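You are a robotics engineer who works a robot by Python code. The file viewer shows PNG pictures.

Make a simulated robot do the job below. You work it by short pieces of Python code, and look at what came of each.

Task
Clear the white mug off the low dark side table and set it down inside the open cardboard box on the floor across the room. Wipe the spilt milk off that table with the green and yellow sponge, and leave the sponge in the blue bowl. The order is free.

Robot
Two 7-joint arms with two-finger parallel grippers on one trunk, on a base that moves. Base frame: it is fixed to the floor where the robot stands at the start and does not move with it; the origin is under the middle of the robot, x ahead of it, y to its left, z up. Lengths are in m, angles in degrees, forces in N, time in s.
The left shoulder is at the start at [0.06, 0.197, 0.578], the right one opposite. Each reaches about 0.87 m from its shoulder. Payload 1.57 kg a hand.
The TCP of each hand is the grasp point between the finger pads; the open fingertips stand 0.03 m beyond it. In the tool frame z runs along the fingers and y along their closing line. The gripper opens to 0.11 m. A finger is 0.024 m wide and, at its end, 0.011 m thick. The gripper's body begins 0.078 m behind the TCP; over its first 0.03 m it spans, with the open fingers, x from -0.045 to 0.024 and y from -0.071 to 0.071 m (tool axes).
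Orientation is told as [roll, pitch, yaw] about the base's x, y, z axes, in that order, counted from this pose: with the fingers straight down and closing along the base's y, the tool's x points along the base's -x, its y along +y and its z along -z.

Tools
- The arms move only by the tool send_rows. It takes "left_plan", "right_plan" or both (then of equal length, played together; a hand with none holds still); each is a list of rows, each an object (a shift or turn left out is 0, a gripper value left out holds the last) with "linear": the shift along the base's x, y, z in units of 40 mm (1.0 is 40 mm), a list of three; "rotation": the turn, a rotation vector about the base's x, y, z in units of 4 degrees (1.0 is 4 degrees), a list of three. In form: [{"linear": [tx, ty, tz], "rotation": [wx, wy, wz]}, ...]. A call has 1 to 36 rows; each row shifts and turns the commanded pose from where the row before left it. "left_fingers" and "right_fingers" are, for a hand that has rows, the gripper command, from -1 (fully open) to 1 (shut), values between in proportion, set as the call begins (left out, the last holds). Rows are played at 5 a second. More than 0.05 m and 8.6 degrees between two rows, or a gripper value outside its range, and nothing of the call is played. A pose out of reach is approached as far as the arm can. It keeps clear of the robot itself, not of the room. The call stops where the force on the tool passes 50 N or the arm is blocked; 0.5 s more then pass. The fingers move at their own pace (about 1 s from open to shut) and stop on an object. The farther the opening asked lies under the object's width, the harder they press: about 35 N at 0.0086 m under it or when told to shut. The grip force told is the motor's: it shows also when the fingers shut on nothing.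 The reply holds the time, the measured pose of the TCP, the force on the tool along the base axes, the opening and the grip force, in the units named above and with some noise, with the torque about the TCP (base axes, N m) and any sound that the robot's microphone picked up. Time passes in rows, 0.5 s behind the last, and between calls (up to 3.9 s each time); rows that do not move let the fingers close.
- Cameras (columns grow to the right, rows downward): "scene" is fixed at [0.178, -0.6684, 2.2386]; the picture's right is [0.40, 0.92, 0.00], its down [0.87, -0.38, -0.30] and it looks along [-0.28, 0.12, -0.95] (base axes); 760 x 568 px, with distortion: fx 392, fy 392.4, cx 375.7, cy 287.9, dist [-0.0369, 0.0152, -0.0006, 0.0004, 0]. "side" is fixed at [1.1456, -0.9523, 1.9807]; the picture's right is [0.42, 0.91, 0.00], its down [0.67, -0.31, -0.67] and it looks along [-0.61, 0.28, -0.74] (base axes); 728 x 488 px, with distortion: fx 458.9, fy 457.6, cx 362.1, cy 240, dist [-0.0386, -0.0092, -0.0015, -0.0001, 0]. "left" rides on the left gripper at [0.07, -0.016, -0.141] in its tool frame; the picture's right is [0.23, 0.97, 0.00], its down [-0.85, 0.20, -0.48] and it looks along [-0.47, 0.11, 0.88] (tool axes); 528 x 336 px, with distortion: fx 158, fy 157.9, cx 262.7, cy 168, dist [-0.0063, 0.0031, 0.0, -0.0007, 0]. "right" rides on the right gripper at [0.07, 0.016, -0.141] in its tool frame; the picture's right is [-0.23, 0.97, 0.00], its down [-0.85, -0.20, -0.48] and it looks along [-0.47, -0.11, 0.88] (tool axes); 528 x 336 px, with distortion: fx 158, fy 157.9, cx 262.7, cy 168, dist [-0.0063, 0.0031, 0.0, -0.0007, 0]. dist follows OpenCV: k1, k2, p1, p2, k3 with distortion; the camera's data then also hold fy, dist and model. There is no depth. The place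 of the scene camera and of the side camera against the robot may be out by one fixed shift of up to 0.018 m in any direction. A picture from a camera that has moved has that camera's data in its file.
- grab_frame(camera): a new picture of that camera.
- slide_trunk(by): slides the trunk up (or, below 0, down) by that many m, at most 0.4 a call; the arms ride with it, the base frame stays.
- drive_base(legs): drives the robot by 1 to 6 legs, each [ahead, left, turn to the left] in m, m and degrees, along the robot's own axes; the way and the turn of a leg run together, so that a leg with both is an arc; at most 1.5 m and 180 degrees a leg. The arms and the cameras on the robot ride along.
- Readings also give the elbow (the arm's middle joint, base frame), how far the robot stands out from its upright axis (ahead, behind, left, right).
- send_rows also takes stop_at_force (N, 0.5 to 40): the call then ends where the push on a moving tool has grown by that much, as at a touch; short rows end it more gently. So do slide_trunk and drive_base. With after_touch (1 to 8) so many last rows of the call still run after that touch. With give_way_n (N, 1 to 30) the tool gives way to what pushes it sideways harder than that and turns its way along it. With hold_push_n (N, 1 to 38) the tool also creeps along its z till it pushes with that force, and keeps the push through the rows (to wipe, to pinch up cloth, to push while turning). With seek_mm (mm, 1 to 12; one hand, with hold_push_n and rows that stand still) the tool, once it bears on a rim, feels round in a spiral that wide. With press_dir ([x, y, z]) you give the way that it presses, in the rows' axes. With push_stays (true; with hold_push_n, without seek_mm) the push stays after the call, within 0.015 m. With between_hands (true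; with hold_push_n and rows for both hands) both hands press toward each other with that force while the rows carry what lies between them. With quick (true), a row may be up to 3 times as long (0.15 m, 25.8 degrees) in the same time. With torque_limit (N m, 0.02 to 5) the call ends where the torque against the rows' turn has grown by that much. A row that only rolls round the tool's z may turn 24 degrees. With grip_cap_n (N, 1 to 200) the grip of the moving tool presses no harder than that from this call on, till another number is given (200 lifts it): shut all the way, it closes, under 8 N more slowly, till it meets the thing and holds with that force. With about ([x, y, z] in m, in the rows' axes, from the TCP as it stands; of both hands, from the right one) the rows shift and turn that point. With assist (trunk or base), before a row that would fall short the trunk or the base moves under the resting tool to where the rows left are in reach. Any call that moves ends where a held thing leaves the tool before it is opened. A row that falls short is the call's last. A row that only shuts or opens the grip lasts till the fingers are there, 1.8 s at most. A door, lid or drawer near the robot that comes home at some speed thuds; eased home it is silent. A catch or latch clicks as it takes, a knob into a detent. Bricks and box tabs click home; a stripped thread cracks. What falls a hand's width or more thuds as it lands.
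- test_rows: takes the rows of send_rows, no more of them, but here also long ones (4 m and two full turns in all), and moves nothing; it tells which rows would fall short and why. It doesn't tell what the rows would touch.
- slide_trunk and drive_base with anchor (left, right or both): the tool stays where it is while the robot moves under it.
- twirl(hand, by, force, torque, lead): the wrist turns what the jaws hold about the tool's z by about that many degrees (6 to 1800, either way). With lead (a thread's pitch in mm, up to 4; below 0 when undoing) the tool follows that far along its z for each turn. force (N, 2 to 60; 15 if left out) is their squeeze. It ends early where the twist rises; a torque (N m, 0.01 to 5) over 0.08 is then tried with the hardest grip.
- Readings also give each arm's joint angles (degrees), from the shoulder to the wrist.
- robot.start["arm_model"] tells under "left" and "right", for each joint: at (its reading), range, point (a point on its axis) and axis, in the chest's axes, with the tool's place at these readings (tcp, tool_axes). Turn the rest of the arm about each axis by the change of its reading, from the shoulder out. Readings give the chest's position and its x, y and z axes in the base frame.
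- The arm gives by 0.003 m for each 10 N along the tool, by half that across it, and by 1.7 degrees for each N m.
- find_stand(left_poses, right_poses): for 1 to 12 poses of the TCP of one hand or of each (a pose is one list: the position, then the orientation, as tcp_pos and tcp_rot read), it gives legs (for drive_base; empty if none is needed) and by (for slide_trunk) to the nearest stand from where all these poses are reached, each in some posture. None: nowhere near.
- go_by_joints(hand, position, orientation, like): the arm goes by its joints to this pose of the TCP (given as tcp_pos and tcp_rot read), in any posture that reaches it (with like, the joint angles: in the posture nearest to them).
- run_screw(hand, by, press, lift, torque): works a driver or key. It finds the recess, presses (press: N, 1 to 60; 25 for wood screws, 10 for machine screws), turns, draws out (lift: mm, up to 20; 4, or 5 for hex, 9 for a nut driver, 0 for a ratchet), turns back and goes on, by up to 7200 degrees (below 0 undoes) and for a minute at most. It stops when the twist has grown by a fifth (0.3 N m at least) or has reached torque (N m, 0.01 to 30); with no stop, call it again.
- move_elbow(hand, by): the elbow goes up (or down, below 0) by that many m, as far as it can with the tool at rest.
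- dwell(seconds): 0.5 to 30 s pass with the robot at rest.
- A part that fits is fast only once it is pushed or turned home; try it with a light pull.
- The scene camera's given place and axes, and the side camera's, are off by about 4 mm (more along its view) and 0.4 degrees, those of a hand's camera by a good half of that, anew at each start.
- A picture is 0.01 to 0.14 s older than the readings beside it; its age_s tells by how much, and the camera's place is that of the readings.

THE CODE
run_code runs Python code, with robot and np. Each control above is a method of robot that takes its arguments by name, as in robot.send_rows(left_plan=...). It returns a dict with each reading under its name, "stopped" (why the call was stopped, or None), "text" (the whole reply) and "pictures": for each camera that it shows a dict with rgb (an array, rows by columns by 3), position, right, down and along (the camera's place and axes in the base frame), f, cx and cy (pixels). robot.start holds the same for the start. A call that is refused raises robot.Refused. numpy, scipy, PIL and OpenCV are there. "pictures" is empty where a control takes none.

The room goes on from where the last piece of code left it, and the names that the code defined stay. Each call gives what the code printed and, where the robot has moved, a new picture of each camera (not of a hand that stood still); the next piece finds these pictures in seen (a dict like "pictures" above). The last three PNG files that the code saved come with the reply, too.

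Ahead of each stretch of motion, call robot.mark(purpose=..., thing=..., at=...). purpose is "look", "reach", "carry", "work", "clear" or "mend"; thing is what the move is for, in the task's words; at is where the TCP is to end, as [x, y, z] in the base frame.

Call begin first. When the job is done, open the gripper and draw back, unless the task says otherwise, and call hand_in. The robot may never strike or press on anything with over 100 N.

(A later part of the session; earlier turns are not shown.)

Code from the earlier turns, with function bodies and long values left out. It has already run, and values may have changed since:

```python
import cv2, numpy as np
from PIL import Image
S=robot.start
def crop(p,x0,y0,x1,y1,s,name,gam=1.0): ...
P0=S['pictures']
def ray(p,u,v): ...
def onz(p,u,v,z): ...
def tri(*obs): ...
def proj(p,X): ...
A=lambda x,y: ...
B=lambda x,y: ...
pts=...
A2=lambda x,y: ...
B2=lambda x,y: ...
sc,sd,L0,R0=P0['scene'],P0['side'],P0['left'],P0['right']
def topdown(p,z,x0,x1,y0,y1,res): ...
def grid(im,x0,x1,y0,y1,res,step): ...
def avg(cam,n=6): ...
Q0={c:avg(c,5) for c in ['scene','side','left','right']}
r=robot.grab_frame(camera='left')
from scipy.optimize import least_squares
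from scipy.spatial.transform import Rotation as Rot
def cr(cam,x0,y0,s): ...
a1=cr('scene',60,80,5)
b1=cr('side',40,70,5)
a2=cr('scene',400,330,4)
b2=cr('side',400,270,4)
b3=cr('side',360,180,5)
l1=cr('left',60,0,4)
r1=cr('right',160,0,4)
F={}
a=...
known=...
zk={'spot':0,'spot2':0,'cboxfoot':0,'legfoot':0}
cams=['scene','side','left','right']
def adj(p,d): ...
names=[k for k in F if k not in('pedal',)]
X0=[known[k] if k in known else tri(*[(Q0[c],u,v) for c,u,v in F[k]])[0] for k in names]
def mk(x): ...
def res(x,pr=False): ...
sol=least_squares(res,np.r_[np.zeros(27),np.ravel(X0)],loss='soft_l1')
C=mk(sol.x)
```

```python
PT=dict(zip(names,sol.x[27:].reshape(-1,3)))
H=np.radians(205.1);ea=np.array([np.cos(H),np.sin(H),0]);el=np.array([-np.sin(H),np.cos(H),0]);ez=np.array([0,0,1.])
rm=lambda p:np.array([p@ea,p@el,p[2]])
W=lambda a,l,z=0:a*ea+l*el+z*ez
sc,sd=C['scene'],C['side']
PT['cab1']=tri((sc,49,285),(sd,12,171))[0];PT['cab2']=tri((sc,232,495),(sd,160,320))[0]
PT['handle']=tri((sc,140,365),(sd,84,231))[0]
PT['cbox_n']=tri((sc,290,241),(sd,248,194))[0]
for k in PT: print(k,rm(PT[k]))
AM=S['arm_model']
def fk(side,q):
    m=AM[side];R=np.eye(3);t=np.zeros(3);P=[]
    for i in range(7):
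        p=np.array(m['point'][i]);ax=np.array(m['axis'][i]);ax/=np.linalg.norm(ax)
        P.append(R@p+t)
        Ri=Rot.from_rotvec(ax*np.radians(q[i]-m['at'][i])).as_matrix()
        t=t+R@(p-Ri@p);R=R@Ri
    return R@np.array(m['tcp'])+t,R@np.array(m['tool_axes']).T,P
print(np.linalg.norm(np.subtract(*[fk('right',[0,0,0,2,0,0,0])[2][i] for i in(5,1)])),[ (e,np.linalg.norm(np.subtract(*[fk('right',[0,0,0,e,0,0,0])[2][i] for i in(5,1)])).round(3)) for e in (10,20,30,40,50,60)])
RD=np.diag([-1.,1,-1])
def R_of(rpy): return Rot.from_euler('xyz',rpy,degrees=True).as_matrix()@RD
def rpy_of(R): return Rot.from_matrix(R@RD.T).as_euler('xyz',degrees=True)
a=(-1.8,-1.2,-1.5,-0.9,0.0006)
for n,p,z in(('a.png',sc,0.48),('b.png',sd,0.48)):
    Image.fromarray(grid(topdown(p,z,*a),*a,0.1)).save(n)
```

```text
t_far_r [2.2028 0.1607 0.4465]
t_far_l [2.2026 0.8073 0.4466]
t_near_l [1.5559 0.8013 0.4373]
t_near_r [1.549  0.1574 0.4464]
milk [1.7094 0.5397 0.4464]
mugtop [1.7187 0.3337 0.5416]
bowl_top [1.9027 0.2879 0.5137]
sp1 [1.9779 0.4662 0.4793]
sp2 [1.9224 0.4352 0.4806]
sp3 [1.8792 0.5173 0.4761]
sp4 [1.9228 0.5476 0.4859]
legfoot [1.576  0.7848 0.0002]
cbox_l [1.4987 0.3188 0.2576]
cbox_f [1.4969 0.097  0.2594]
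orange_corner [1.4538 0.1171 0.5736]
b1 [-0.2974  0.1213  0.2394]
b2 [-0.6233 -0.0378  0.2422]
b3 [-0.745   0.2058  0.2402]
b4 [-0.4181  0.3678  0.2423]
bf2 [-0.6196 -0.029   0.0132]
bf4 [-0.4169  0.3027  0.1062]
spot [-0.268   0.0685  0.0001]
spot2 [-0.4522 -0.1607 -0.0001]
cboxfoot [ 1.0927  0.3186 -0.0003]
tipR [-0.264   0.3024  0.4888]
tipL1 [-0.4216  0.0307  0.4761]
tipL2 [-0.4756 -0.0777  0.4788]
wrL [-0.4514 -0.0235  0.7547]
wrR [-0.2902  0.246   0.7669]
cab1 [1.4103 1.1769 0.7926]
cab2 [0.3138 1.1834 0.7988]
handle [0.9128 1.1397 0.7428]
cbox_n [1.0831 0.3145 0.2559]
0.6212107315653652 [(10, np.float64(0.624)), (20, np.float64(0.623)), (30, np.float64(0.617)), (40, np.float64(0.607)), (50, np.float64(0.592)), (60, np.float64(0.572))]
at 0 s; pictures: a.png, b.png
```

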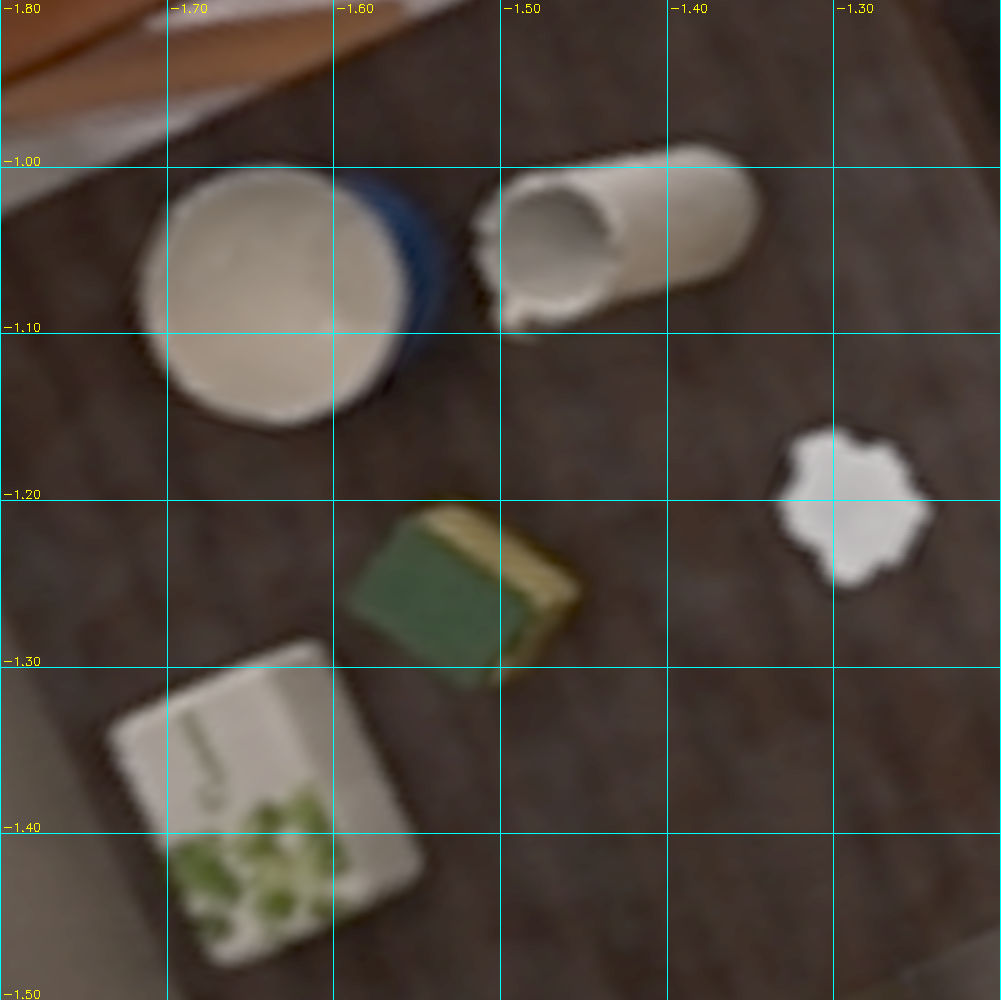

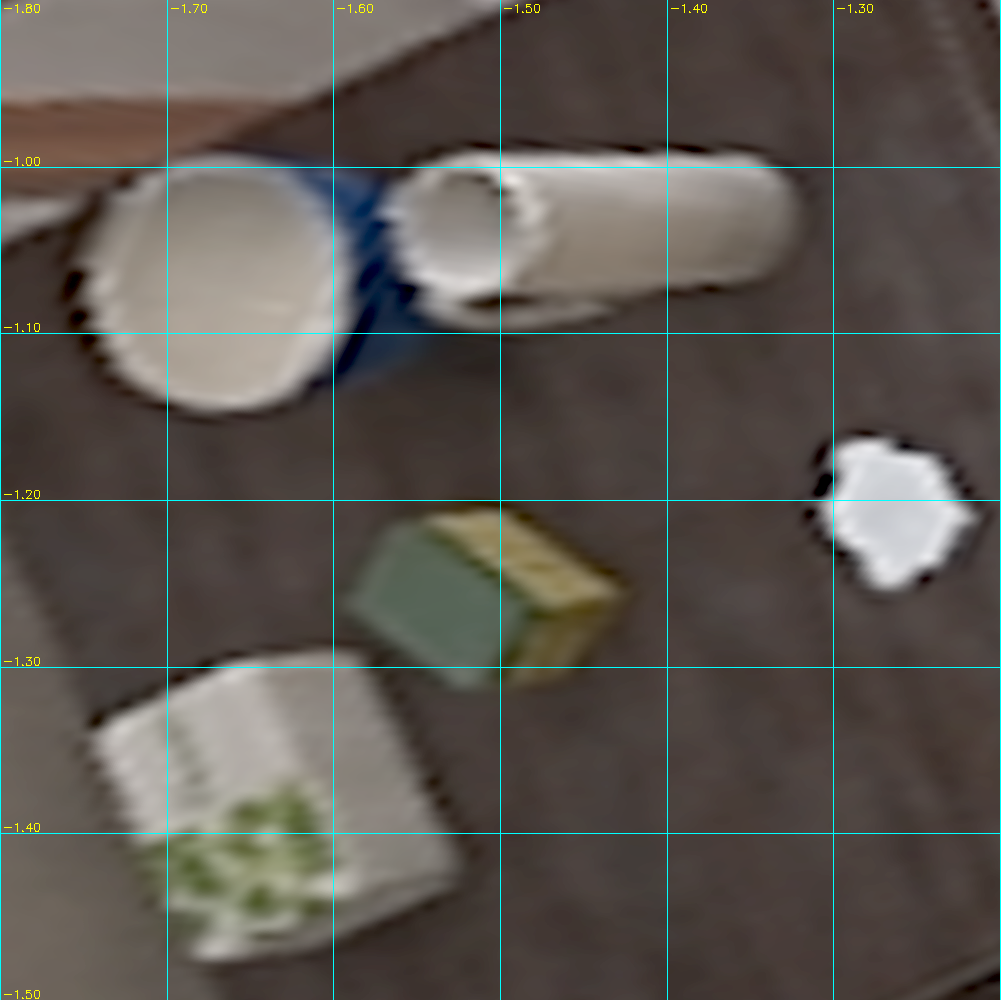

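```python
def R2(t):return np.array([[np.cos(t),-np.sin(t)],[np.sin(t),np.cos(t)]])
def Vm(t):return np.eye(2) if abs(t)<1e-6 else np.array([[np.sin(t),-(1-np.cos(t))],[1-np.cos(t),np.sin(t)]])/t
def leg_to(p,q):
    t=np.radians(q[2]-p[2]);d=R2(-np.radians(p[2]))@(np.array(q[:2])-p[:2]);v=np.linalg.solve(Vm(t),d);return [float(v[0]),float(v[1]),float(q[2]-p[2])]
def play(p,legs,arc=True,n=20):
    out=[np.array(p,float)]
    for a,l,t in legs:
        p=out[-1]
        for s in np.linspace(0,1,n+1)[1:]:
            d=(Vm(np.radians(t*s)) if arc else np.eye(2))@np.array([a,l])*s
            out.append(np.r_[p[:2]+R2(np.radians(p[2]))@d,p[2]+t*s])
    return np.array(out)
def rect(a0,a1,l0,l1):return np.array([W(a0,l0)[:2],W(a1,l0)[:2],W(a1,l1)[:2],W(a0,l1)[:2]])
bx=np.array([PT[k][:2] for k in('b1','b2','b3','b4')]);bc=bx.mean(0);print('box centre',bc)
OB={'box':(bc+(bx-bc)*1.12,0.25),'carton':(rect(1.08,1.5,0.09,0.32),0.26),'cab':(rect(-0.6,1.41,1.135,1.7),0.8),'stool':(rect(0.95,1.5,-0.75,0.09),0.45),'tableleg':(rect(1.576,2.2,0.17,0.79),0.4),'bin':(np.array([[.7,-.4],[1,-.4],[1,-.1],[.7,-.1]]),0.45),'wall':(rect(-1,-0.80,-2,2),2)}
def outline(P,n=8):
    P=np.array(P);return np.vstack([np.linspace(P[i],P[(i+1)%len(P)],n) for i in range(len(P))])
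low=outline([[.29,.235],[.29,.16],[.25,.1],[.25,-.1],[.29,-.16],[.29,-.235],[-.29,-.235],[-.33,0],[-.29,.235]])
high=outline([[.445,.29],[.445,-.18],[.1,-.31],[-.2,-.29],[-.335,-.1],[-.335,.1],[-.2,.29]])
def clear(path):
    o={}
    for k,(poly,h) in OB.items():
        pts_=low if h<.5 else np.vstack([low,high]);c=poly.astype(np.float32)
        o[k]=round(min(-cv2.pointPolygonTest(c,(float(x),float(y)),True) for p in path for x,y in pts_@R2(np.radians(p[2])).T+p[:2]),3)
    return o
HD=205.1-360
p0=np.array(S['robot x, y, heading'])
stand=np.r_[W(1.255,0.68)[:2],HD]
for mid,ent in(([-0.2,-0.12,-15],0.7),([-0.25,-0.15,-30],0.7),([-0.3,-0.2,-45],0.72),([-0.33,-0.2,-55],0.72)):
    e=np.r_[W(ent,0.68)[:2],HD]
    legs=[leg_to(p0,mid),leg_to(np.array(mid),e),leg_to(e,stand)]
    print(np.round(legs,3).tolist(),clear(play(p0,legs)[1:]),'\n  alt',clear(play(p0,legs[:1],False)[1:]))
```

```text
box centre [0.5415 0.0722]
[[-0.186, -0.146, -14.9], [1.01, -0.279, -139.9], [0.555, -0.0, 0.0]] {'box': 0.051, 'carton': 0.125, 'cab': -0.029, 'stool': 0.345, 'tableleg': 0.031, 'bin': 0.361, 'wall': 0.282} 
  alt {'box': 0.051, 'carton': 0.481, 'cab': 0.656, 'stool': 0.349, 'tableleg': 0.983, 'bin': 0.419, 'wall': 0.282}
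[[-0.207, -0.213, -29.9], [0.942, -0.077, -124.9], [0.555, -0.0, 0.0]] {'box': 0.053, 'carton': 0.125, 'cab': 0.021, 'stool': 0.301, 'tableleg': 0.031, 'bin': 0.422, 'wall': 0.284} 
  alt {'box': 0.053, 'carton': 0.454, 'cab': 0.562, 'stool': 0.316, 'tableleg': 0.956, 'bin': 0.422, 'wall': 0.283}
[[-0.208, -0.309, -44.9], [0.845, 0.073, -109.9], [0.535, -0.0, 0.0]] {'box': 0.04, 'carton': 0.125, 'cab': 0.06, 'stool': 0.274, 'tableleg': 0.031, 'bin': 0.425, 'wall': 0.285} 
  alt {'box': 0.026, 'carton': 0.452, 'cab': 0.463, 'stool': 0.313, 'tableleg': 0.955, 'bin': 0.425, 'wall': 0.285}
[[-0.21, -0.344, -54.9], [0.803, 0.175, -99.9], [0.535, -0.0, 0.0]] {'box': 0.033, 'carton': 0.125, 'cab': 0.09, 'stool': 0.285, 'tableleg': 0.031, 'bin': 0.427, 'wall': 0.286} 
  alt {'box': 0.015, 'carton': 0.478, 'cab': 0.443, 'stool': 0.334, 'tableleg': 0.979, 'bin': 0.426, 'wall': 0.285}
at 0 s; pictures: none, as the robot has not moved
```

```python
stand=np.r_[W(1.255,0.67)[:2],HD]
for mid,ent in(([-0.33,-0.1,-45],(0.72,.65,HD)),([-0.36,-0.1,-55],(0.72,.65,HD)),([-0.38,-0.08,-65],(0.74,.66,HD)),([-0.4,-0.12,-55],(0.74,.66,HD)),([-0.4,-0.16,-45],(0.74,.65,HD))):
    e=np.r_[W(*ent[:2])[:2],ent[2]]
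    legs=[leg_to(p0,mid),leg_to(np.array(mid),e),leg_to(e,stand)]
    print(np.round(legs,3).tolist(),clear(play(p0,legs)[1:]),'\n  alt',clear(play(p0,legs[:1],False)[1:]))
Rs=Rot.from_euler('z',146,degrees=True).as_matrix()@Rot.from_euler('y',-15,degrees=True).as_matrix()@RD
print(rpy_of(Rs),Rs[:,2])
print(robot.find_stand(right_poses=[[-1.536,-1.262,0.487]+rpy_of(Rs).tolist()]))
```

```text
[[-0.276, -0.226, -44.9], [0.926, 0.107, -109.9], [0.535, 0.02, 0.0]] {'box': 0.055, 'carton': 0.098, 'cab': 0.103, 'stool': 0.289, 'tableleg': 0.031, 'bin': 0.428, 'wall': 0.286} 
  alt {'box': 0.055, 'carton': 0.46, 'cab': 0.567, 'stool': 0.287, 'tableleg': 0.954, 'bin': 0.428, 'wall': 0.286}
[[-0.286, -0.267, -54.9], [0.878, 0.215, -99.9], [0.535, 0.02, 0.0]] {'box': 0.054, 'carton': 0.098, 'cab': 0.133, 'stool': 0.3, 'tableleg': 0.031, 'bin': 0.43, 'wall': 0.287} 
  alt {'box': 0.045, 'carton': 0.46, 'cab': 0.545, 'stool': 0.299, 'tableleg': 0.962, 'bin': 0.43, 'wall': 0.287}
[[-0.295, -0.289, -64.9], [0.872, 0.304, -89.9], [0.515, 0.01, 0.0]] {'box': 0.049, 'carton': 0.106, 'cab': 0.149, 'stool': 0.335, 'tableleg': 0.031, 'bin': 0.432, 'wall': 0.288} 
  alt {'box': 0.036, 'carton': 0.458, 'cab': 0.55, 'stool': 0.328, 'tableleg': 0.953, 'bin': 0.432, 'wall': 0.288}
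[[-0.313, -0.304, -54.9], [0.868, 0.243, -99.9], [0.515, 0.01, 0.0]] {'box': 0.056, 'carton': 0.106, 'cab': 0.128, 'stool': 0.256, 'tableleg': 0.031, 'bin': 0.432, 'wall': 0.289} 
  alt {'box': 0.049, 'carton': 0.417, 'cab': 0.523, 'stool': 0.258, 'tableleg': 0.918, 'bin': 0.431, 'wall': 0.289}
[[-0.319, -0.31, -44.9], [0.856, 0.157, -109.9], [0.515, 0.02, 0.0]] {'box': 0.057, 'carton': 0.097, 'cab': 0.11, 'stool': 0.2, 'tableleg': 0.031, 'bin': 0.43, 'wall': 0.29} 
  alt {'box': 0.057, 'carton': 0.369, 'cab': 0.509, 'stool': 0.213, 'tableleg': 0.866, 'bin': 0.43, 'wall': 0.29}
[  0. -15. 146.] [-0.2146  0.1447 -0.9659]
{'stopped': None, 'text': 'legs: [[-0.9, -1.125, 0.0], [0.0, 0.0, -60.0]]\nby: 0.0', 'legs': [[-0.9, -1.125, 0.0], [0.0, 0.0, -60.0]], 'by': 0.0, 'pictures': {}}
at 0 s; pictures: scene, side
```

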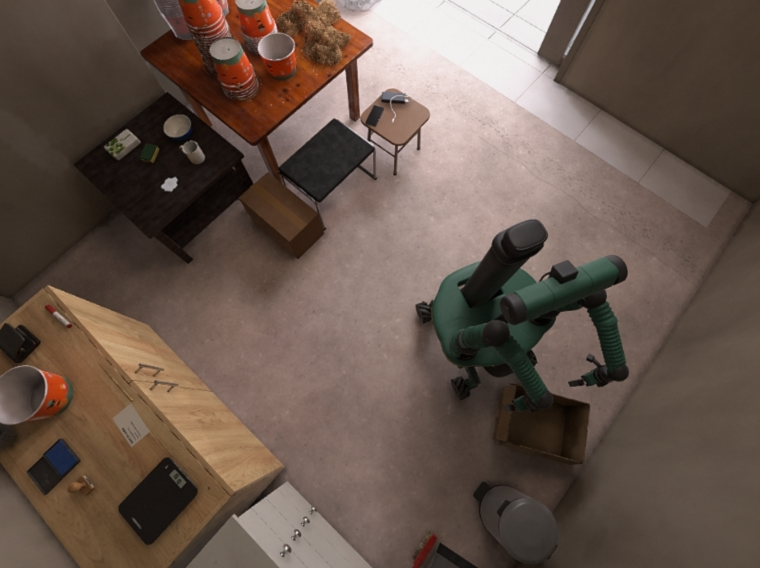

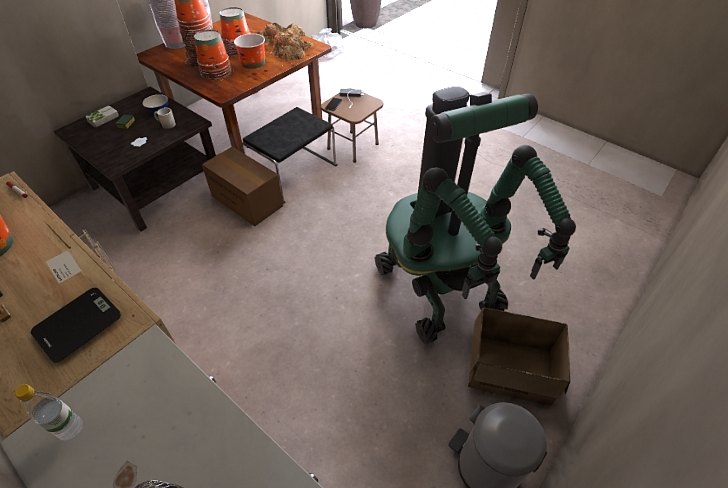

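```python
SP=np.array([-1.536,-1.262,0.487])
robot.mark(purpose='reach',thing='green and yellow sponge',at=SP.tolist())
r=robot.slide_trunk(by=0.16);print(r['text'])
r=robot.drive_base(legs=[[-0.313,-0.29,-55.0]]);print(r['text'])
print(play(p0,[[-0.313,-0.29,-55.0]])[-1])
```

```text
time: 2.5
left_tcp_pos: [0.3964, 0.2137, 0.6706]
left_tcp_rot: [-0.1, 0.1, 0.1]
left_ft_force: [-0.4, 0.1, 0.4]
left_torque: [-0.01, 0.0, -0.01]
left_gripper_width: 0.1101
left_grasp_force: 0.1
left_joint angles: [2.8, 3.3, 0.2, 118.1, 0.0, 58.7, -2.6]
left_elbow: [0.113, 0.2013, 1.0432]
right_tcp_pos: [0.3665, -0.1011, 0.6802]
right_tcp_rot: [-0.1, 0.0, 0.0]
right_ft_force: [0.2, -0.2, -0.4]
right_torque: [0.0, 0.01, -0.02]
right_gripper_width: 0.1099
right_grasp_force: 0.2
right_joint angles: [-11.0, -0.2, 6.2, 120.2, 0.0, 60.0, 17.3]
right_elbow: [0.0929, -0.1853, 1.0478]
trunk travel left (down, up): [-0.233, 0.757]
robot x, y, heading: [0.0027, 0.0003, -0.1]
stands out: [0.442, 0.332, 0.296, 0.309]
chest position: [0.0001, 0.0007, 0.7367]
chest axes: [[1.0, 0.0, -0.0013], [0.0, 1.0, -0.0003], [0.0013, 0.0003, 1.0]]
time: 5.6
left_tcp_pos: [0.0071, -0.3123, 0.6707]
left_tcp_rot: [0.0, 0.1, -55.3]
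left_ft_force: [-0.1, -0.5, 0.8]
left_torque: [-0.01, 0.02, 0.02]
left_gripper_width: 0.1101
left_grasp_force: 0.0
left_joint angles: [2.8, 3.3, 0.2, 118.0, 0.0, 58.7, -2.6]
left_elbow: [-0.1656, -0.086, 1.0459]
right_tcp_pos: [-0.2696, -0.4667, 0.6801]
right_tcp_rot: [0.0, 0.0, -55.3]
right_ft_force: [0.5, 0.4, 0.5]
right_torque: [-0.02, 0.0, 0.01]
right_gripper_width: 0.1099
right_grasp_force: 0.2
right_joint angles: [-11.0, -0.2, 6.2, 120.1, 0.0, 60.1, 17.3]
right_elbow: [-0.4946, -0.2939, 1.0477]
trunk travel left (down, up): [-0.233, 0.757]
robot x, y, heading: [-0.3971, -0.1063, -55.3]
stands out: [0.442, 0.33, 0.299, 0.302]
chest position: [-0.393, -0.1078, 0.7369]
chest axes: [[0.5691, -0.8223, -0.0012], [0.8223, 0.5691, -0.0001], [0.0008, -0.0009, 1.0]]
[ -0.3934  -0.1074 -55.1   ]
at 6 s; pictures: scene, right, left, side
```

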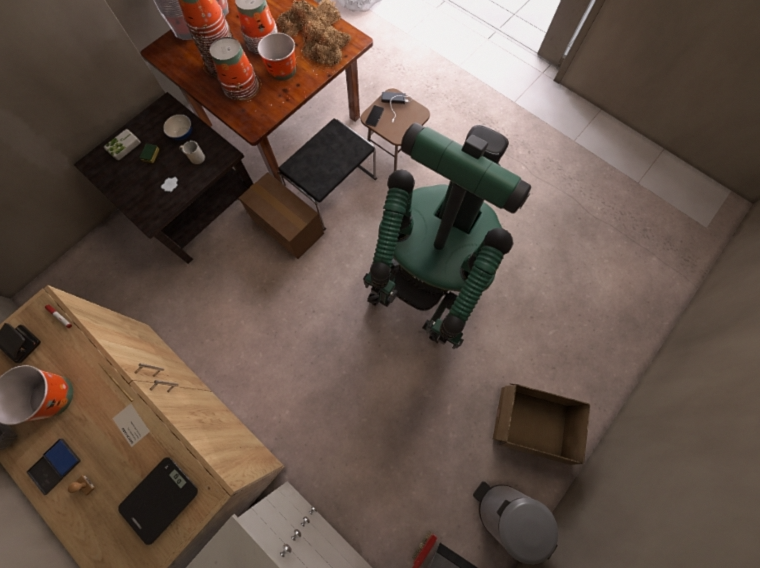

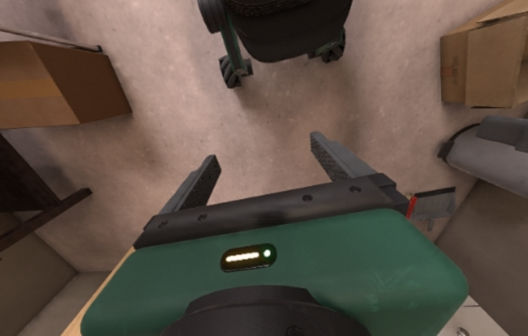

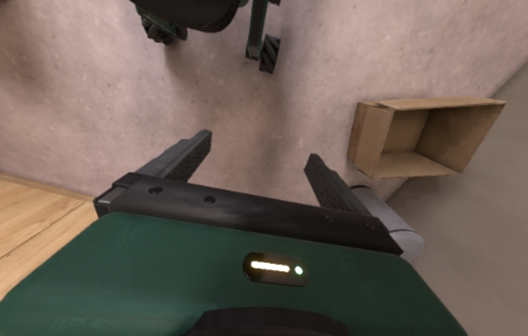

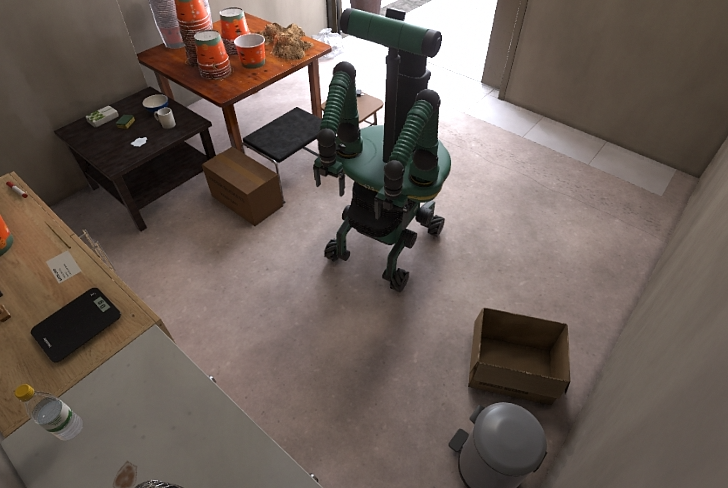

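```python
V1=dict(seen)
p=np.array(r['robot x, y, heading']);e=np.r_[W(0.82,0.665)[:2],HD]
lg=[leg_to(p,e)];cl=clear(play(p,lg));print(lg,cl)
assert min(cl.values())>0.08
r=robot.drive_base(legs=lg)
def show(r,h='right'):
    print('t',r['time'],'stopped',r['stopped'],'tcp',r[h+'_tcp_pos'],r[h+'_tcp_rot'],'room',rm(np.array(r[h+'_tcp_pos'])),'F',r[h+'_ft_force'],'T',r[h+'_torque'],'w',r[h+'_gripper_width'],'g',r[h+'_grasp_force'],'q',r[h+'_joint angles'],'base',r['robot x, y, heading'],'chest',r['chest position'])
    ex=[l for l in r['text'].split('\n') if not l.startswith(('left_','right_','time','trunk','robot x','stands','chest'))]
    if ex:print('   ',ex)
show(r);print(e)
```

```text
[[0.9457904389417158, 0.1804975456917707, -99.60000000000001]] {'box': 0.322, 'carton': 0.11, 'cab': 0.114, 'stool': 0.265, 'tableleg': 0.466, 'bin': 0.617, 'wall': 0.836}
t 10.6 stopped None tcp [-0.8292, -1.0104, 0.6811] [0.0, 0.1, -154.8] room [1.1795 0.5632 0.6811] F [-0.1, -0.5, 0.2] T [-0.02, -0.01, -0.02] w 0.1099 g 0.1 q [-11.0, -0.3, 6.3, 120.2, 0.0, 60.2, 17.3] base [-0.4539, -0.945, -154.8] chest [-0.4559, -0.9471, 0.7369]
    ['cut short: leg 1']
[  -0.4605   -0.95   -154.9   ]
at 11 s; pictures: scene, right, left, side
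```

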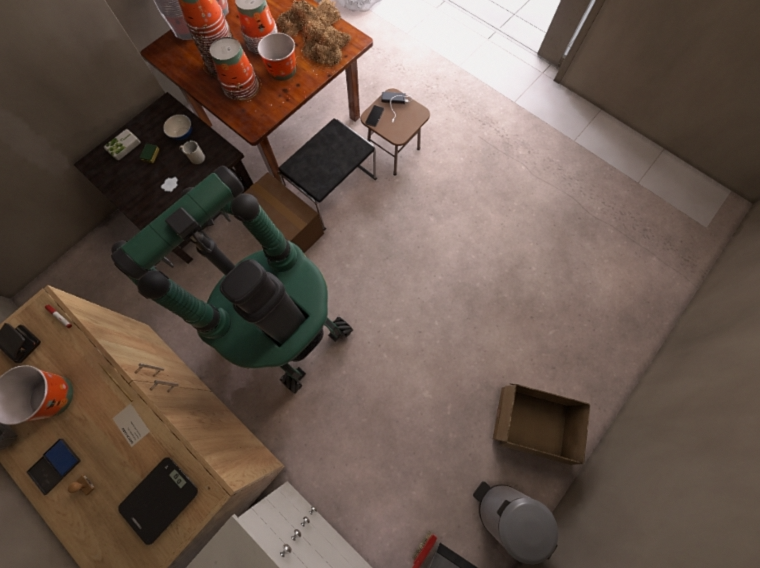

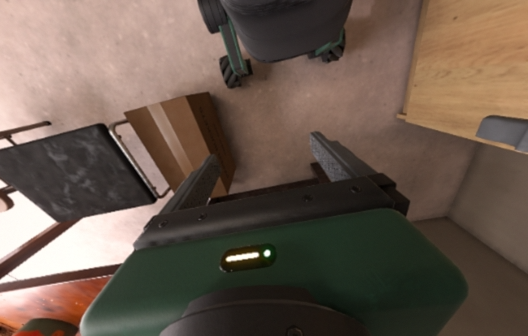

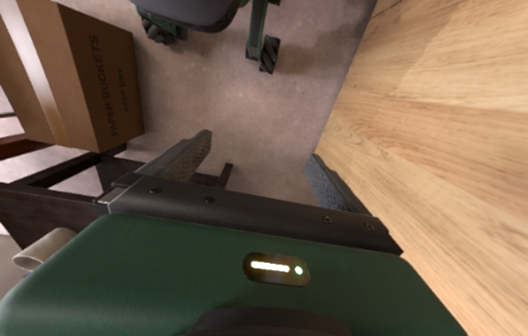

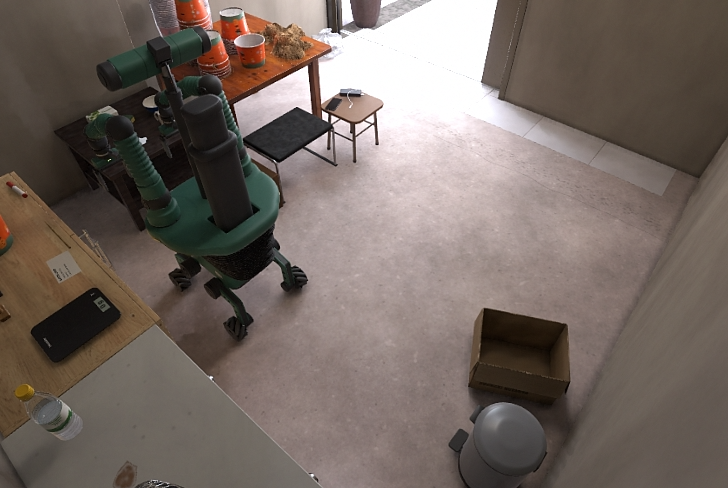

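```python
print(r['text'])
V2=dict(seen)
V2['left']=avg('left',4);V2['right']=avg('right',4)
def overlay(p,segs,x0,y0,x1,y1,s,name,gam=.6):
    c=(255*(p['rgb'][y0:y1,x0:x1]/255.)**gam).astype(np.uint8);c=cv2.resize(c,None,fx=s,fy=s,interpolation=cv2.INTER_CUBIC)
    for sg in segs:
        uv=(proj(p,np.array(sg,float))-[x0,y0]+.5)*s-.5
        if len(uv)==1: cv2.circle(c,tuple(int(round(v)) for v in uv[0]),3,(255,0,0),1)
        else: cv2.polylines(c,[np.round(uv).astype(np.int32)],False,(255,0,0),1)
    Image.fromarray(c).save(name)
circ=lambda c,r_:[np.array(c)+r_*np.array([np.cos(t),np.sin(t),0]) for t in np.linspace(0,2*np.pi,49)]
sg=[[PT[k]] for k in('legfoot','cbox_l','cbox_f','cboxfoot','cbox_n','t_near_r','mugtop')]+[np.linspace(PT['t_near_l'],PT['t_near_r'],20)]
overlay(V2['left'],sg,0,0,300,290,4,'a.png')
overlay(V2['right'],sg,80,40,380,290,4,'b.png')
```

```text
time: 10.6
left_tcp_pos: [-0.7223, -1.3068, 0.6713]
left_tcp_rot: [0.0, 0.1, -154.8]
left_ft_force: [-1.1, 0.2, -0.2]
left_torque: [0.01, 0.02, -0.03]
left_gripper_width: 0.1101
left_grasp_force: 0.2
left_joint angles: [2.8, 3.2, 0.2, 118.0, 0.0, 58.8, -2.6]
left_elbow: [-0.4707, -1.1763, 1.046]
right_tcp_pos: [-0.8292, -1.0104, 0.6811]
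right_tcp_rot: [0.0, 0.1, -154.8]
right_ft_force: [-0.1, -0.5, 0.2]
right_torque: [-0.02, -0.01, -0.02]
right_gripper_width: 0.1099
right_grasp_force: 0.1
right_joint angles: [-11.0, -0.3, 6.3, 120.2, 0.0, 60.2, 17.3]
right_elbow: [-0.6205, -0.8163, 1.0527]
trunk travel left (down, up): [-0.233, 0.757]
robot x, y, heading: [-0.4539, -0.945, -154.8]
stands out: [0.441, 0.315, 0.305, 0.302]
chest position: [-0.4559, -0.9471, 0.7369]
chest axes: [[-0.9048, -0.4259, -0.0009], [0.4259, -0.9048, -0.0005], [-0.0006, -0.0008, 1.0]]
cut short: leg 1
at 11 s; pictures: a.png, b.png
```

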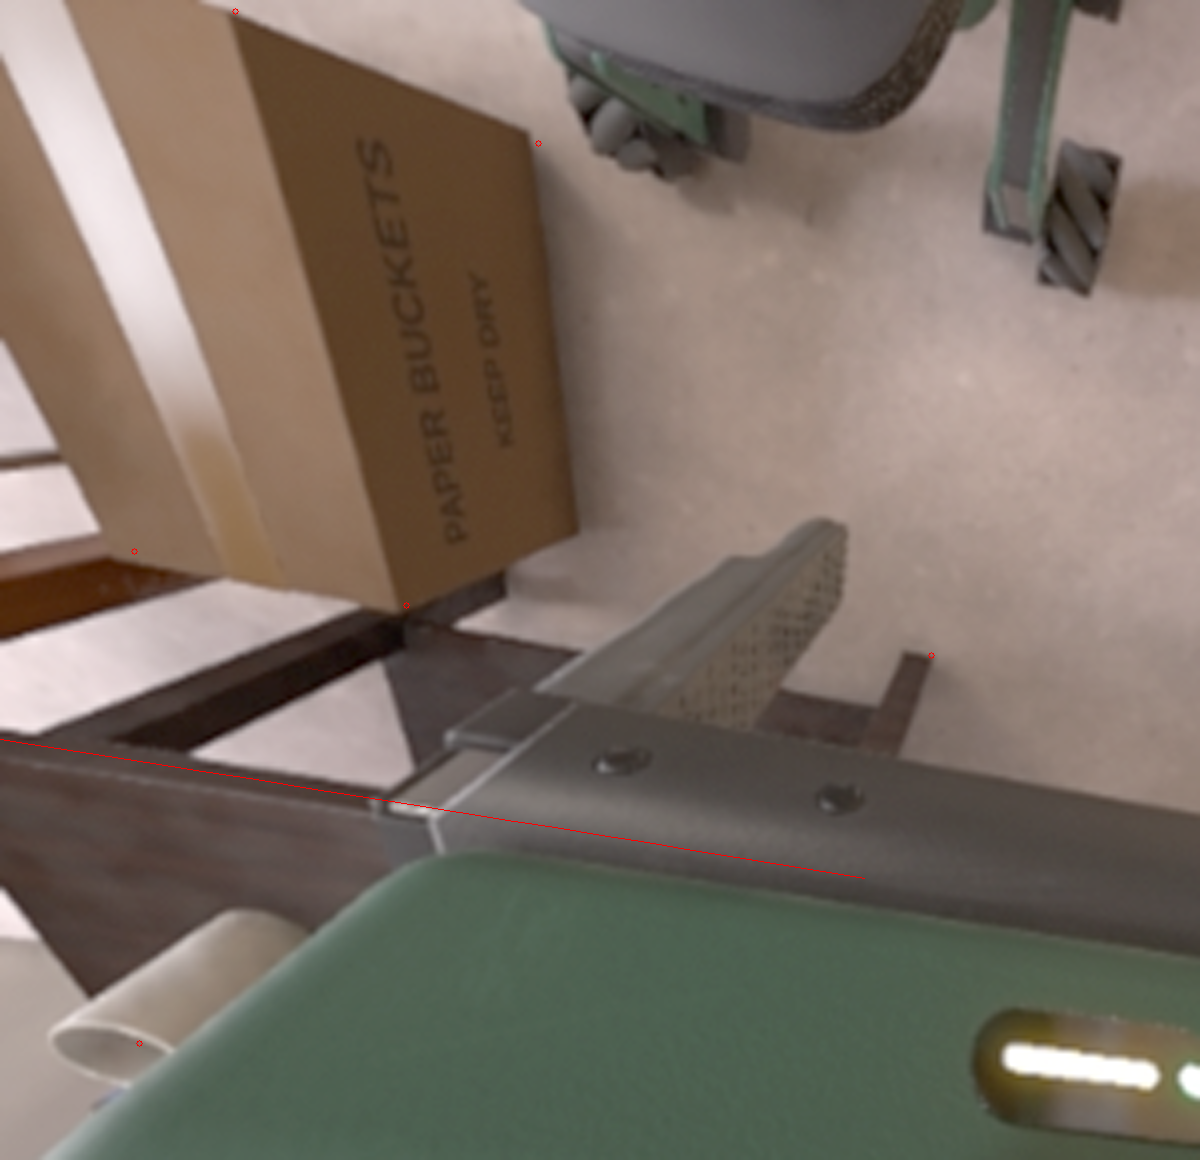

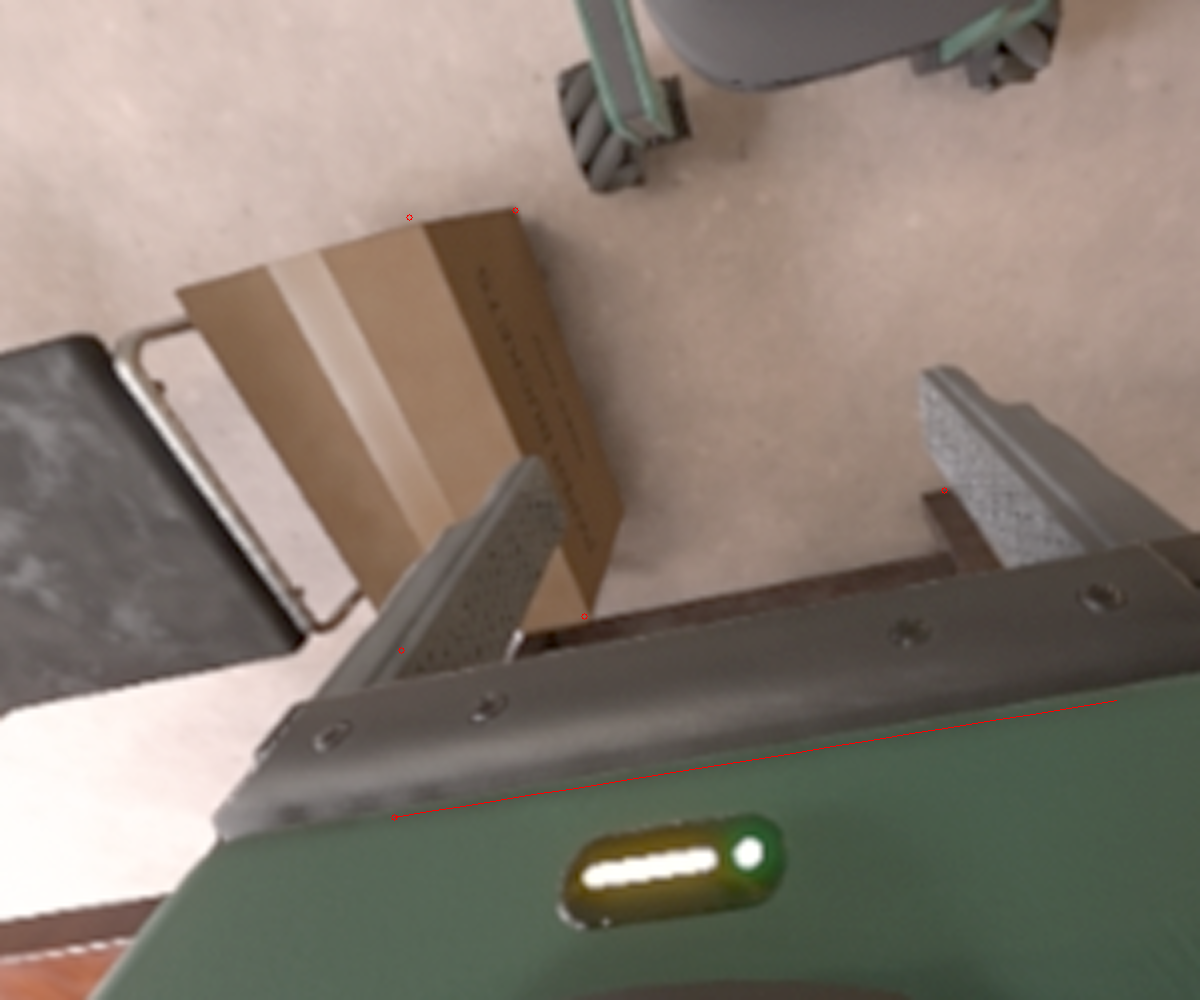

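```python
p=np.array(r['robot x, y, heading']);lg=[leg_to(p,stand)];lg[0][2]=0.0;print(lg,clear(play(p,lg)))
r=robot.drive_base(legs=lg);show(r);print(stand)
V3={c:avg(c,4) for c in('left','right')}
sg=[[PT[k] for k in('sp1','sp2','sp3','sp4','sp1')],circ(PT['mugtop'],.04),circ(PT['bowl_top'],.075),circ(PT['milk'],.045),np.linspace(PT['t_near_l'],PT['t_near_r'],20)]
overlay(V3['left'],sg,0,0,300,290,4,'a.png')
overlay(V3['right'],sg,80,0,420,290,4,'b.png')
```

```text
[[0.44309967322099353, 0.006394928852830885, 0.0]] {'box': 0.852, 'carton': 0.109, 'cab': 0.174, 'stool': 0.339, 'tableleg': 0.031, 'bin': 0.946, 'wall': 1.277}
t 13.5 stopped None tcp [-1.2272, -1.2036, 0.6802] [0.0, 0.1, -154.8] room [1.6219 0.5694 0.6802] F [0.4, -1.0, 0.0] T [0.01, -0.04, 0.02] w 0.1099 g 0.1 q [-11.0, -0.3, 6.3, 120.2, 0.0, 60.2, 17.3] base [-0.8526, -1.1411, -154.8] chest [-0.853, -1.1412, 0.7369]
[  -0.8523   -1.1391 -154.9   ]
at 13 s; pictures: scene, right, left, side, a.png, b.png
```

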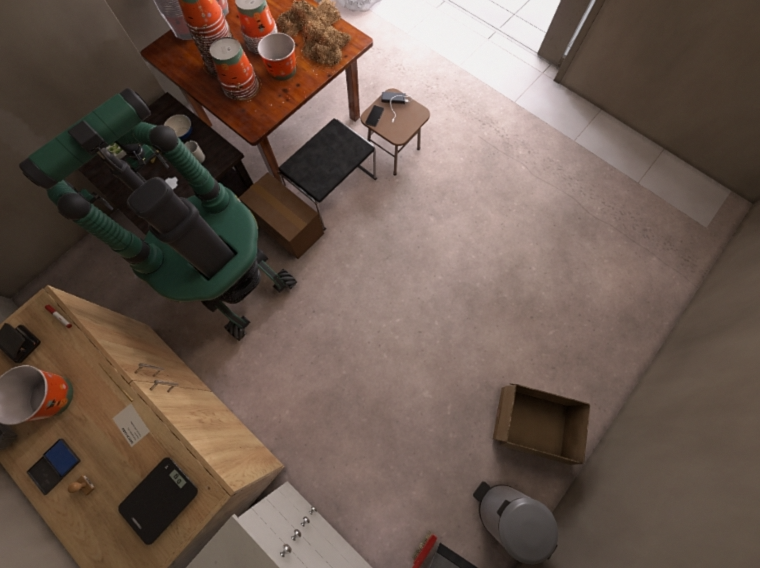

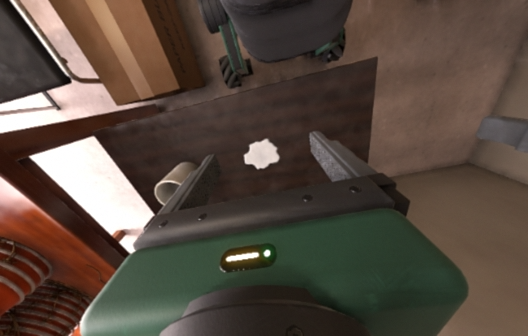

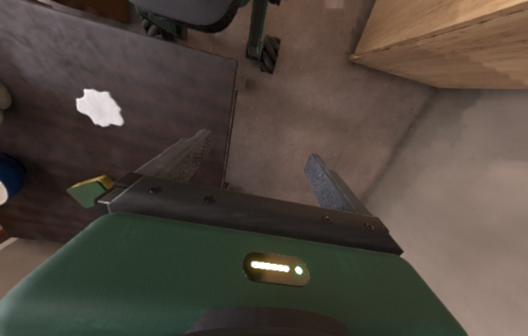

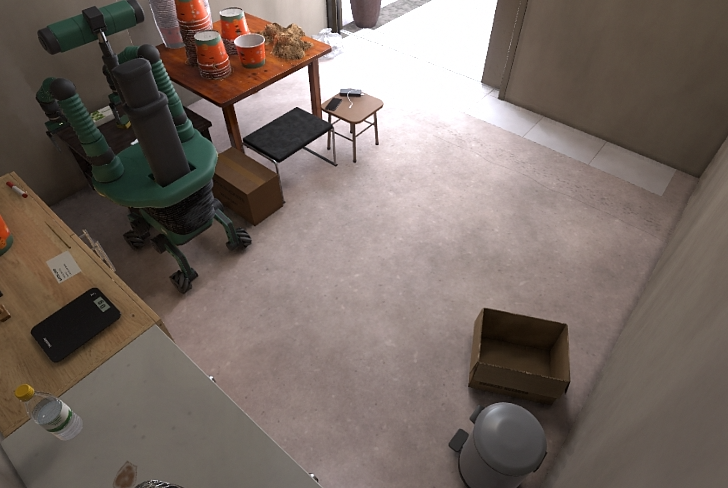

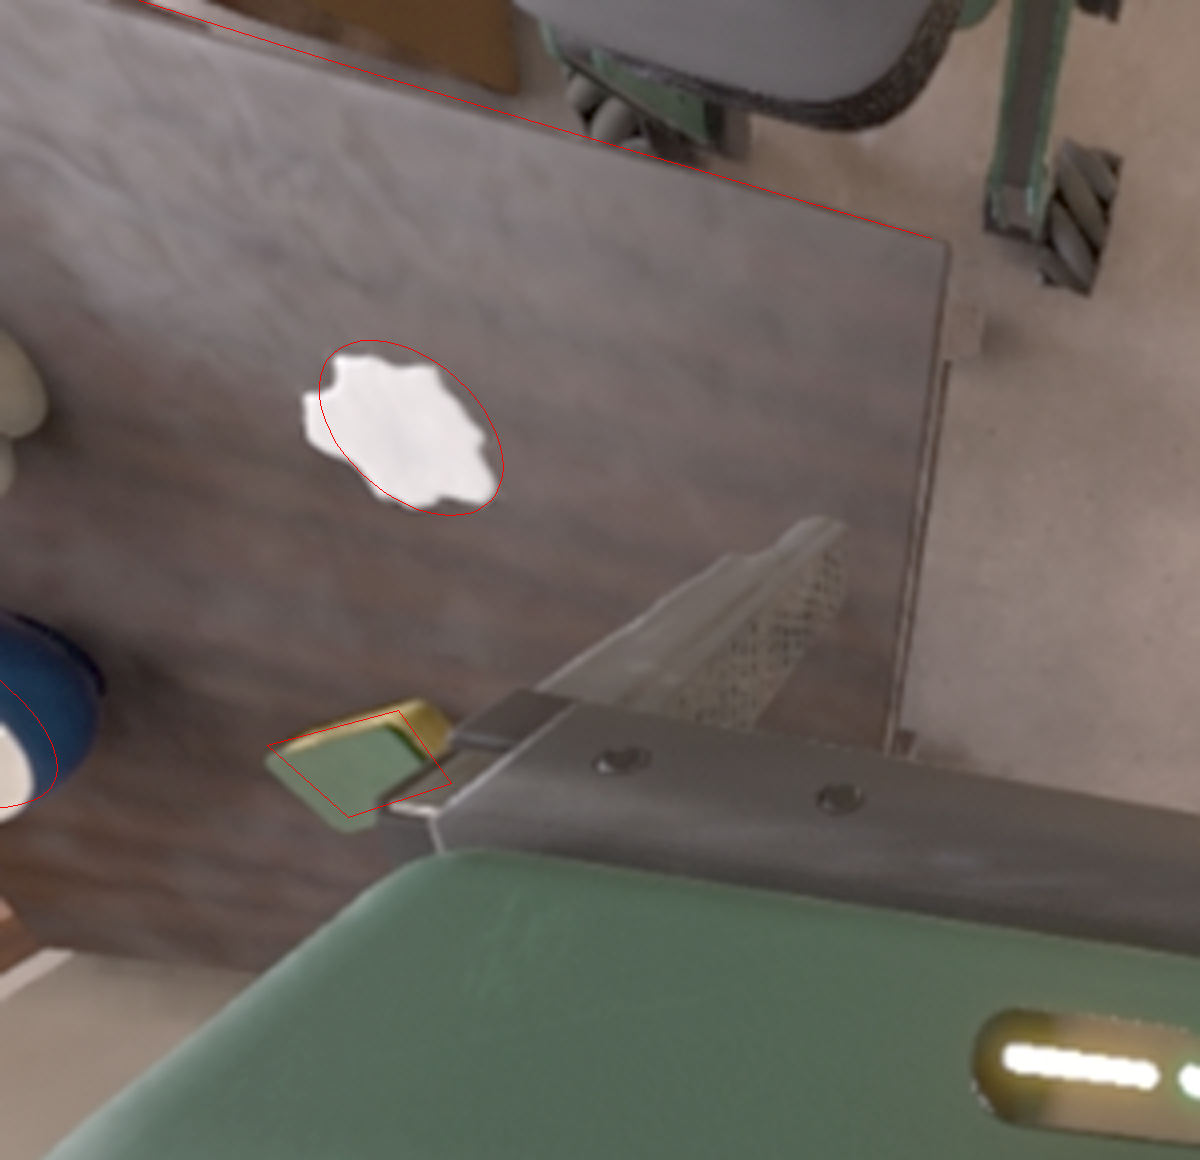

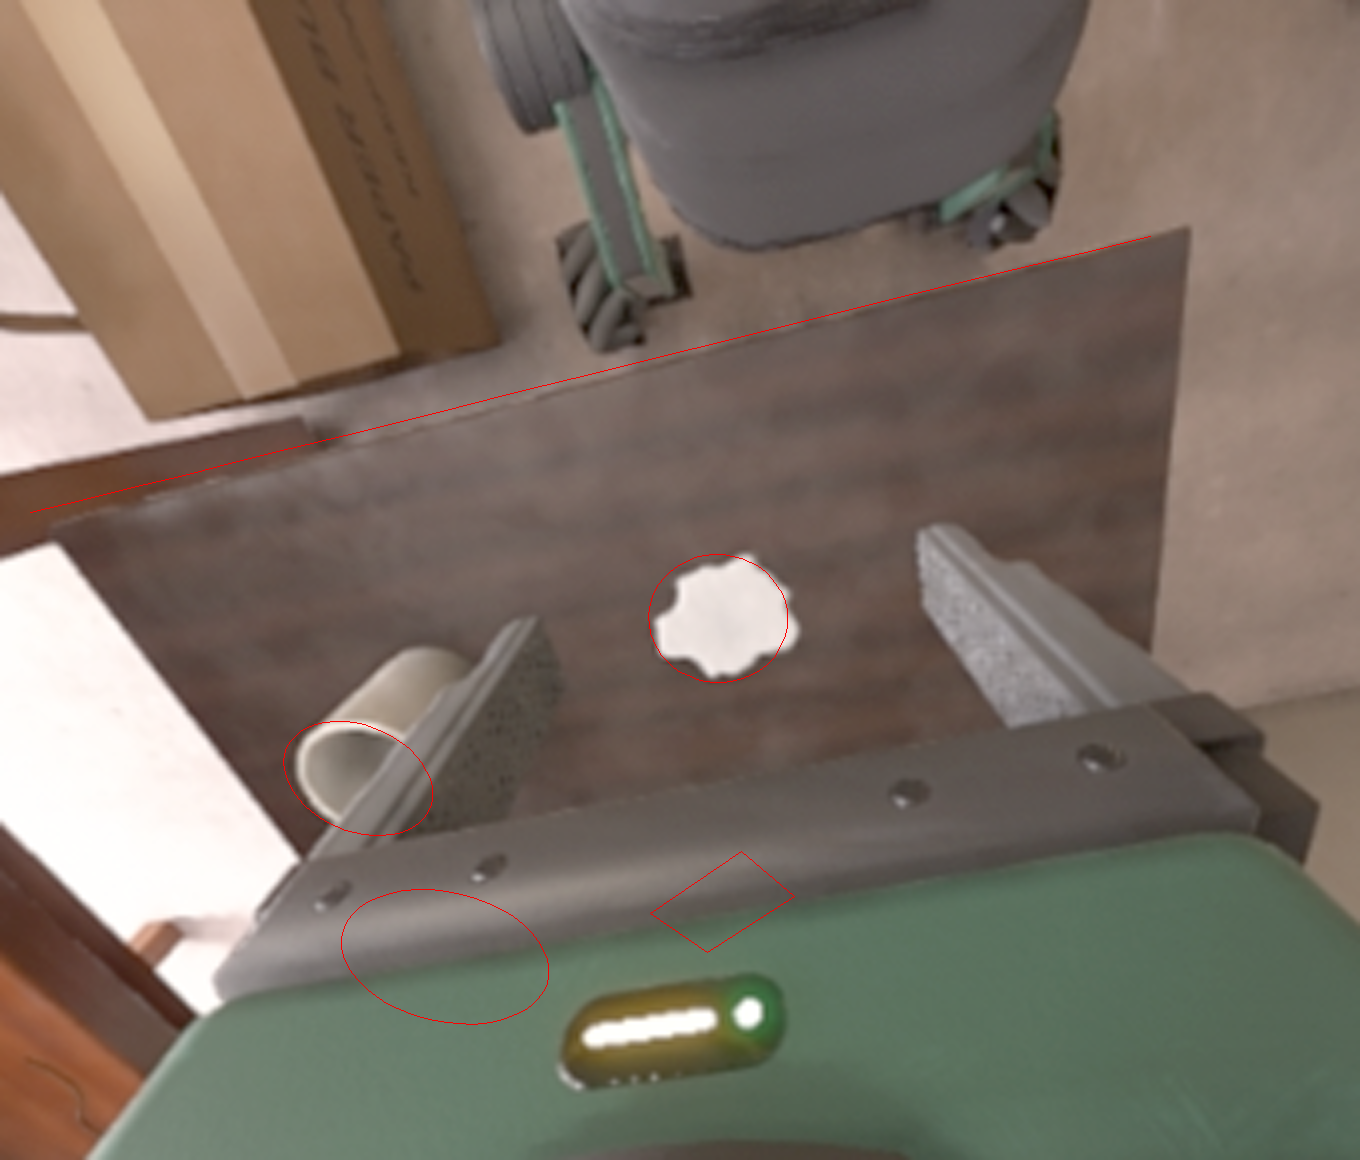

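```python
l3=lambda x,y:(V3['left'],(x+.5)/4-.5,(y+.5)/4-.5); r3=lambda x,y:(V3['right'],80+(x+.5)/4-.5,(y+.5)/4-.5)
for a,b in(((950,242),(1191,226)),((335,356),(677,577)),((436,366),(748,553)),((304,395),(654,618)),((493,500),(799,636))):
    x,e=tri(l3(*a),r3(*b));print(x,rm(x),e)
def milkpoly(p,z,seed):
    g=p['rgb'].min(2);m=(g>140).astype(np.uint8);n,lab=cv2.connectedComponents(m);m=(lab==lab[seed[1],seed[0]]).astype(np.uint8)
    c=max(cv2.findContours(m,0,1)[0],key=len)[:,0];return np.array([onz(p,u,v,z) for u,v in c])
for z in(.446,.45,.455,.46):
    for p,s in((V3['left'],(100,107)),(V3['right'],(262,154))):
        M=np.array([rm(x) for x in milkpoly(p,z,s)]);print(z,M.min(0),M.max(0))
for z in(.48,.485,.49):print([onz(*l3(*a),z) for a in((262,759),(388,721),(345,836))])
def Ryt(yaw,tilt):return R_of([0,-tilt,yaw])
from scipy.spatial.transform import Slerp
from scipy.interpolate import CubicSpline
def cur(r,h='right'):return np.array(r[h+'_tcp_pos']),R_of(r[h+'_tcp_rot'])
def rows_from(ps,Rs):
    return [{'linear':((ps[i+1]-ps[i])/.04).tolist(),'rotation':(np.degrees(Rot.from_matrix(Rs[i+1]@Rs[i].T).as_rotvec())/4).tolist()} for i in range(len(ps)-1)]
def bez(cp,Ra,Rb,n,rs=(0,1)):
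    cp=np.array(cp,float);from math import comb
    u=np.linspace(0,1,400);k=len(cp)-1
    c=sum(comb(k,i)*((1-u)**(k-i)*u**i)[:,None]*cp[i] for i in range(k+1))
    s=np.r_[0,np.cumsum(np.linalg.norm(np.diff(c,axis=0),axis=1))];s/=s[-1]
    t=np.linspace(0,1,n+1);e=.3*t+.7*(3*t**2-2*t**3)
    ps=np.stack([np.interp(e,s,c[:,j]) for j in range(3)],1)
    Rs=Slerp([0,1],Rot.from_matrix([Ra,Rb]))(np.clip((e-rs[0])/(rs[1]-rs[0]),0,1)).as_matrix()
    return rows_from(ps,Rs)
p,R=cur(r);RG=Ryt(146,15)
pre=np.array([-1.536,-1.262,0.495])-0.075*RG[:,2]
rowsA=bez([p,pre-0.11*RG[:,2],pre],R,RG,14)
print(robot.test_rows(right_plan=rowsA+bez([pre,pre+0.08*RG[:,2]],RG,RG,4))['text'])
```

```text
[-1.0646 -1.3961  0.4509] [1.5562 0.8127 0.4509] [0.000117619820051821, 0.00011761982005180626]
[-1.2918 -1.184   0.4605] [1.6721 0.5242 0.4605] [0.002205189337072104, 0.0022051893370722974]
[-1.2682 -1.2224  0.4576] [1.667  0.569  0.4576] [0.0012521718288352269, 0.0012521718288357193]
[-1.3219 -1.1745  0.4596] [1.6953 0.5028 0.4596] [0.002421010003700843, 0.0024210100037011075]
[-1.3151 -1.2663  0.4615] [1.7281 0.5889 0.4615] [0.0034899121127264753, 0.003489912112726241]
0.446 [1.6732 0.4835 0.446 ] [1.7525 0.5754 0.446 ]
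0.446 [1.6712 0.4985 0.446 ] [1.747 0.587 0.446]
0.45 [1.6722 0.4877 0.45  ] [1.7506 0.5786 0.45  ]
0.45 [1.6699 0.4995 0.45  ] [1.7449 0.587  0.45  ]
0.455 [1.6709 0.493  0.455 ] [1.7483 0.5826 0.455 ]
0.455 [1.6683 0.5006 0.455 ] [1.7423 0.587  0.455 ]
0.46 [1.6697 0.4982 0.46  ] [1.7459 0.5866 0.46  ]
0.46 [1.6667 0.5018 0.46  ] [1.7397 0.587  0.46  ]
[array([-1.572 , -1.2081,  0.48  ]), array([-1.4897, -1.265 ,  0.48  ]), array([-1.6126, -1.2632,  0.48  ])]
[array([-1.5643, -1.2119,  0.485 ]), array([-1.4833, -1.2679,  0.485 ]), array([-1.6043, -1.2662,  0.485 ])]
[array([-1.5567, -1.2156,  0.49  ]), array([-1.4769, -1.2708,  0.49  ]), array([-1.5961, -1.2691,  0.49  ])]
every row is in reach
at 13 s; pictures: scene, side
```

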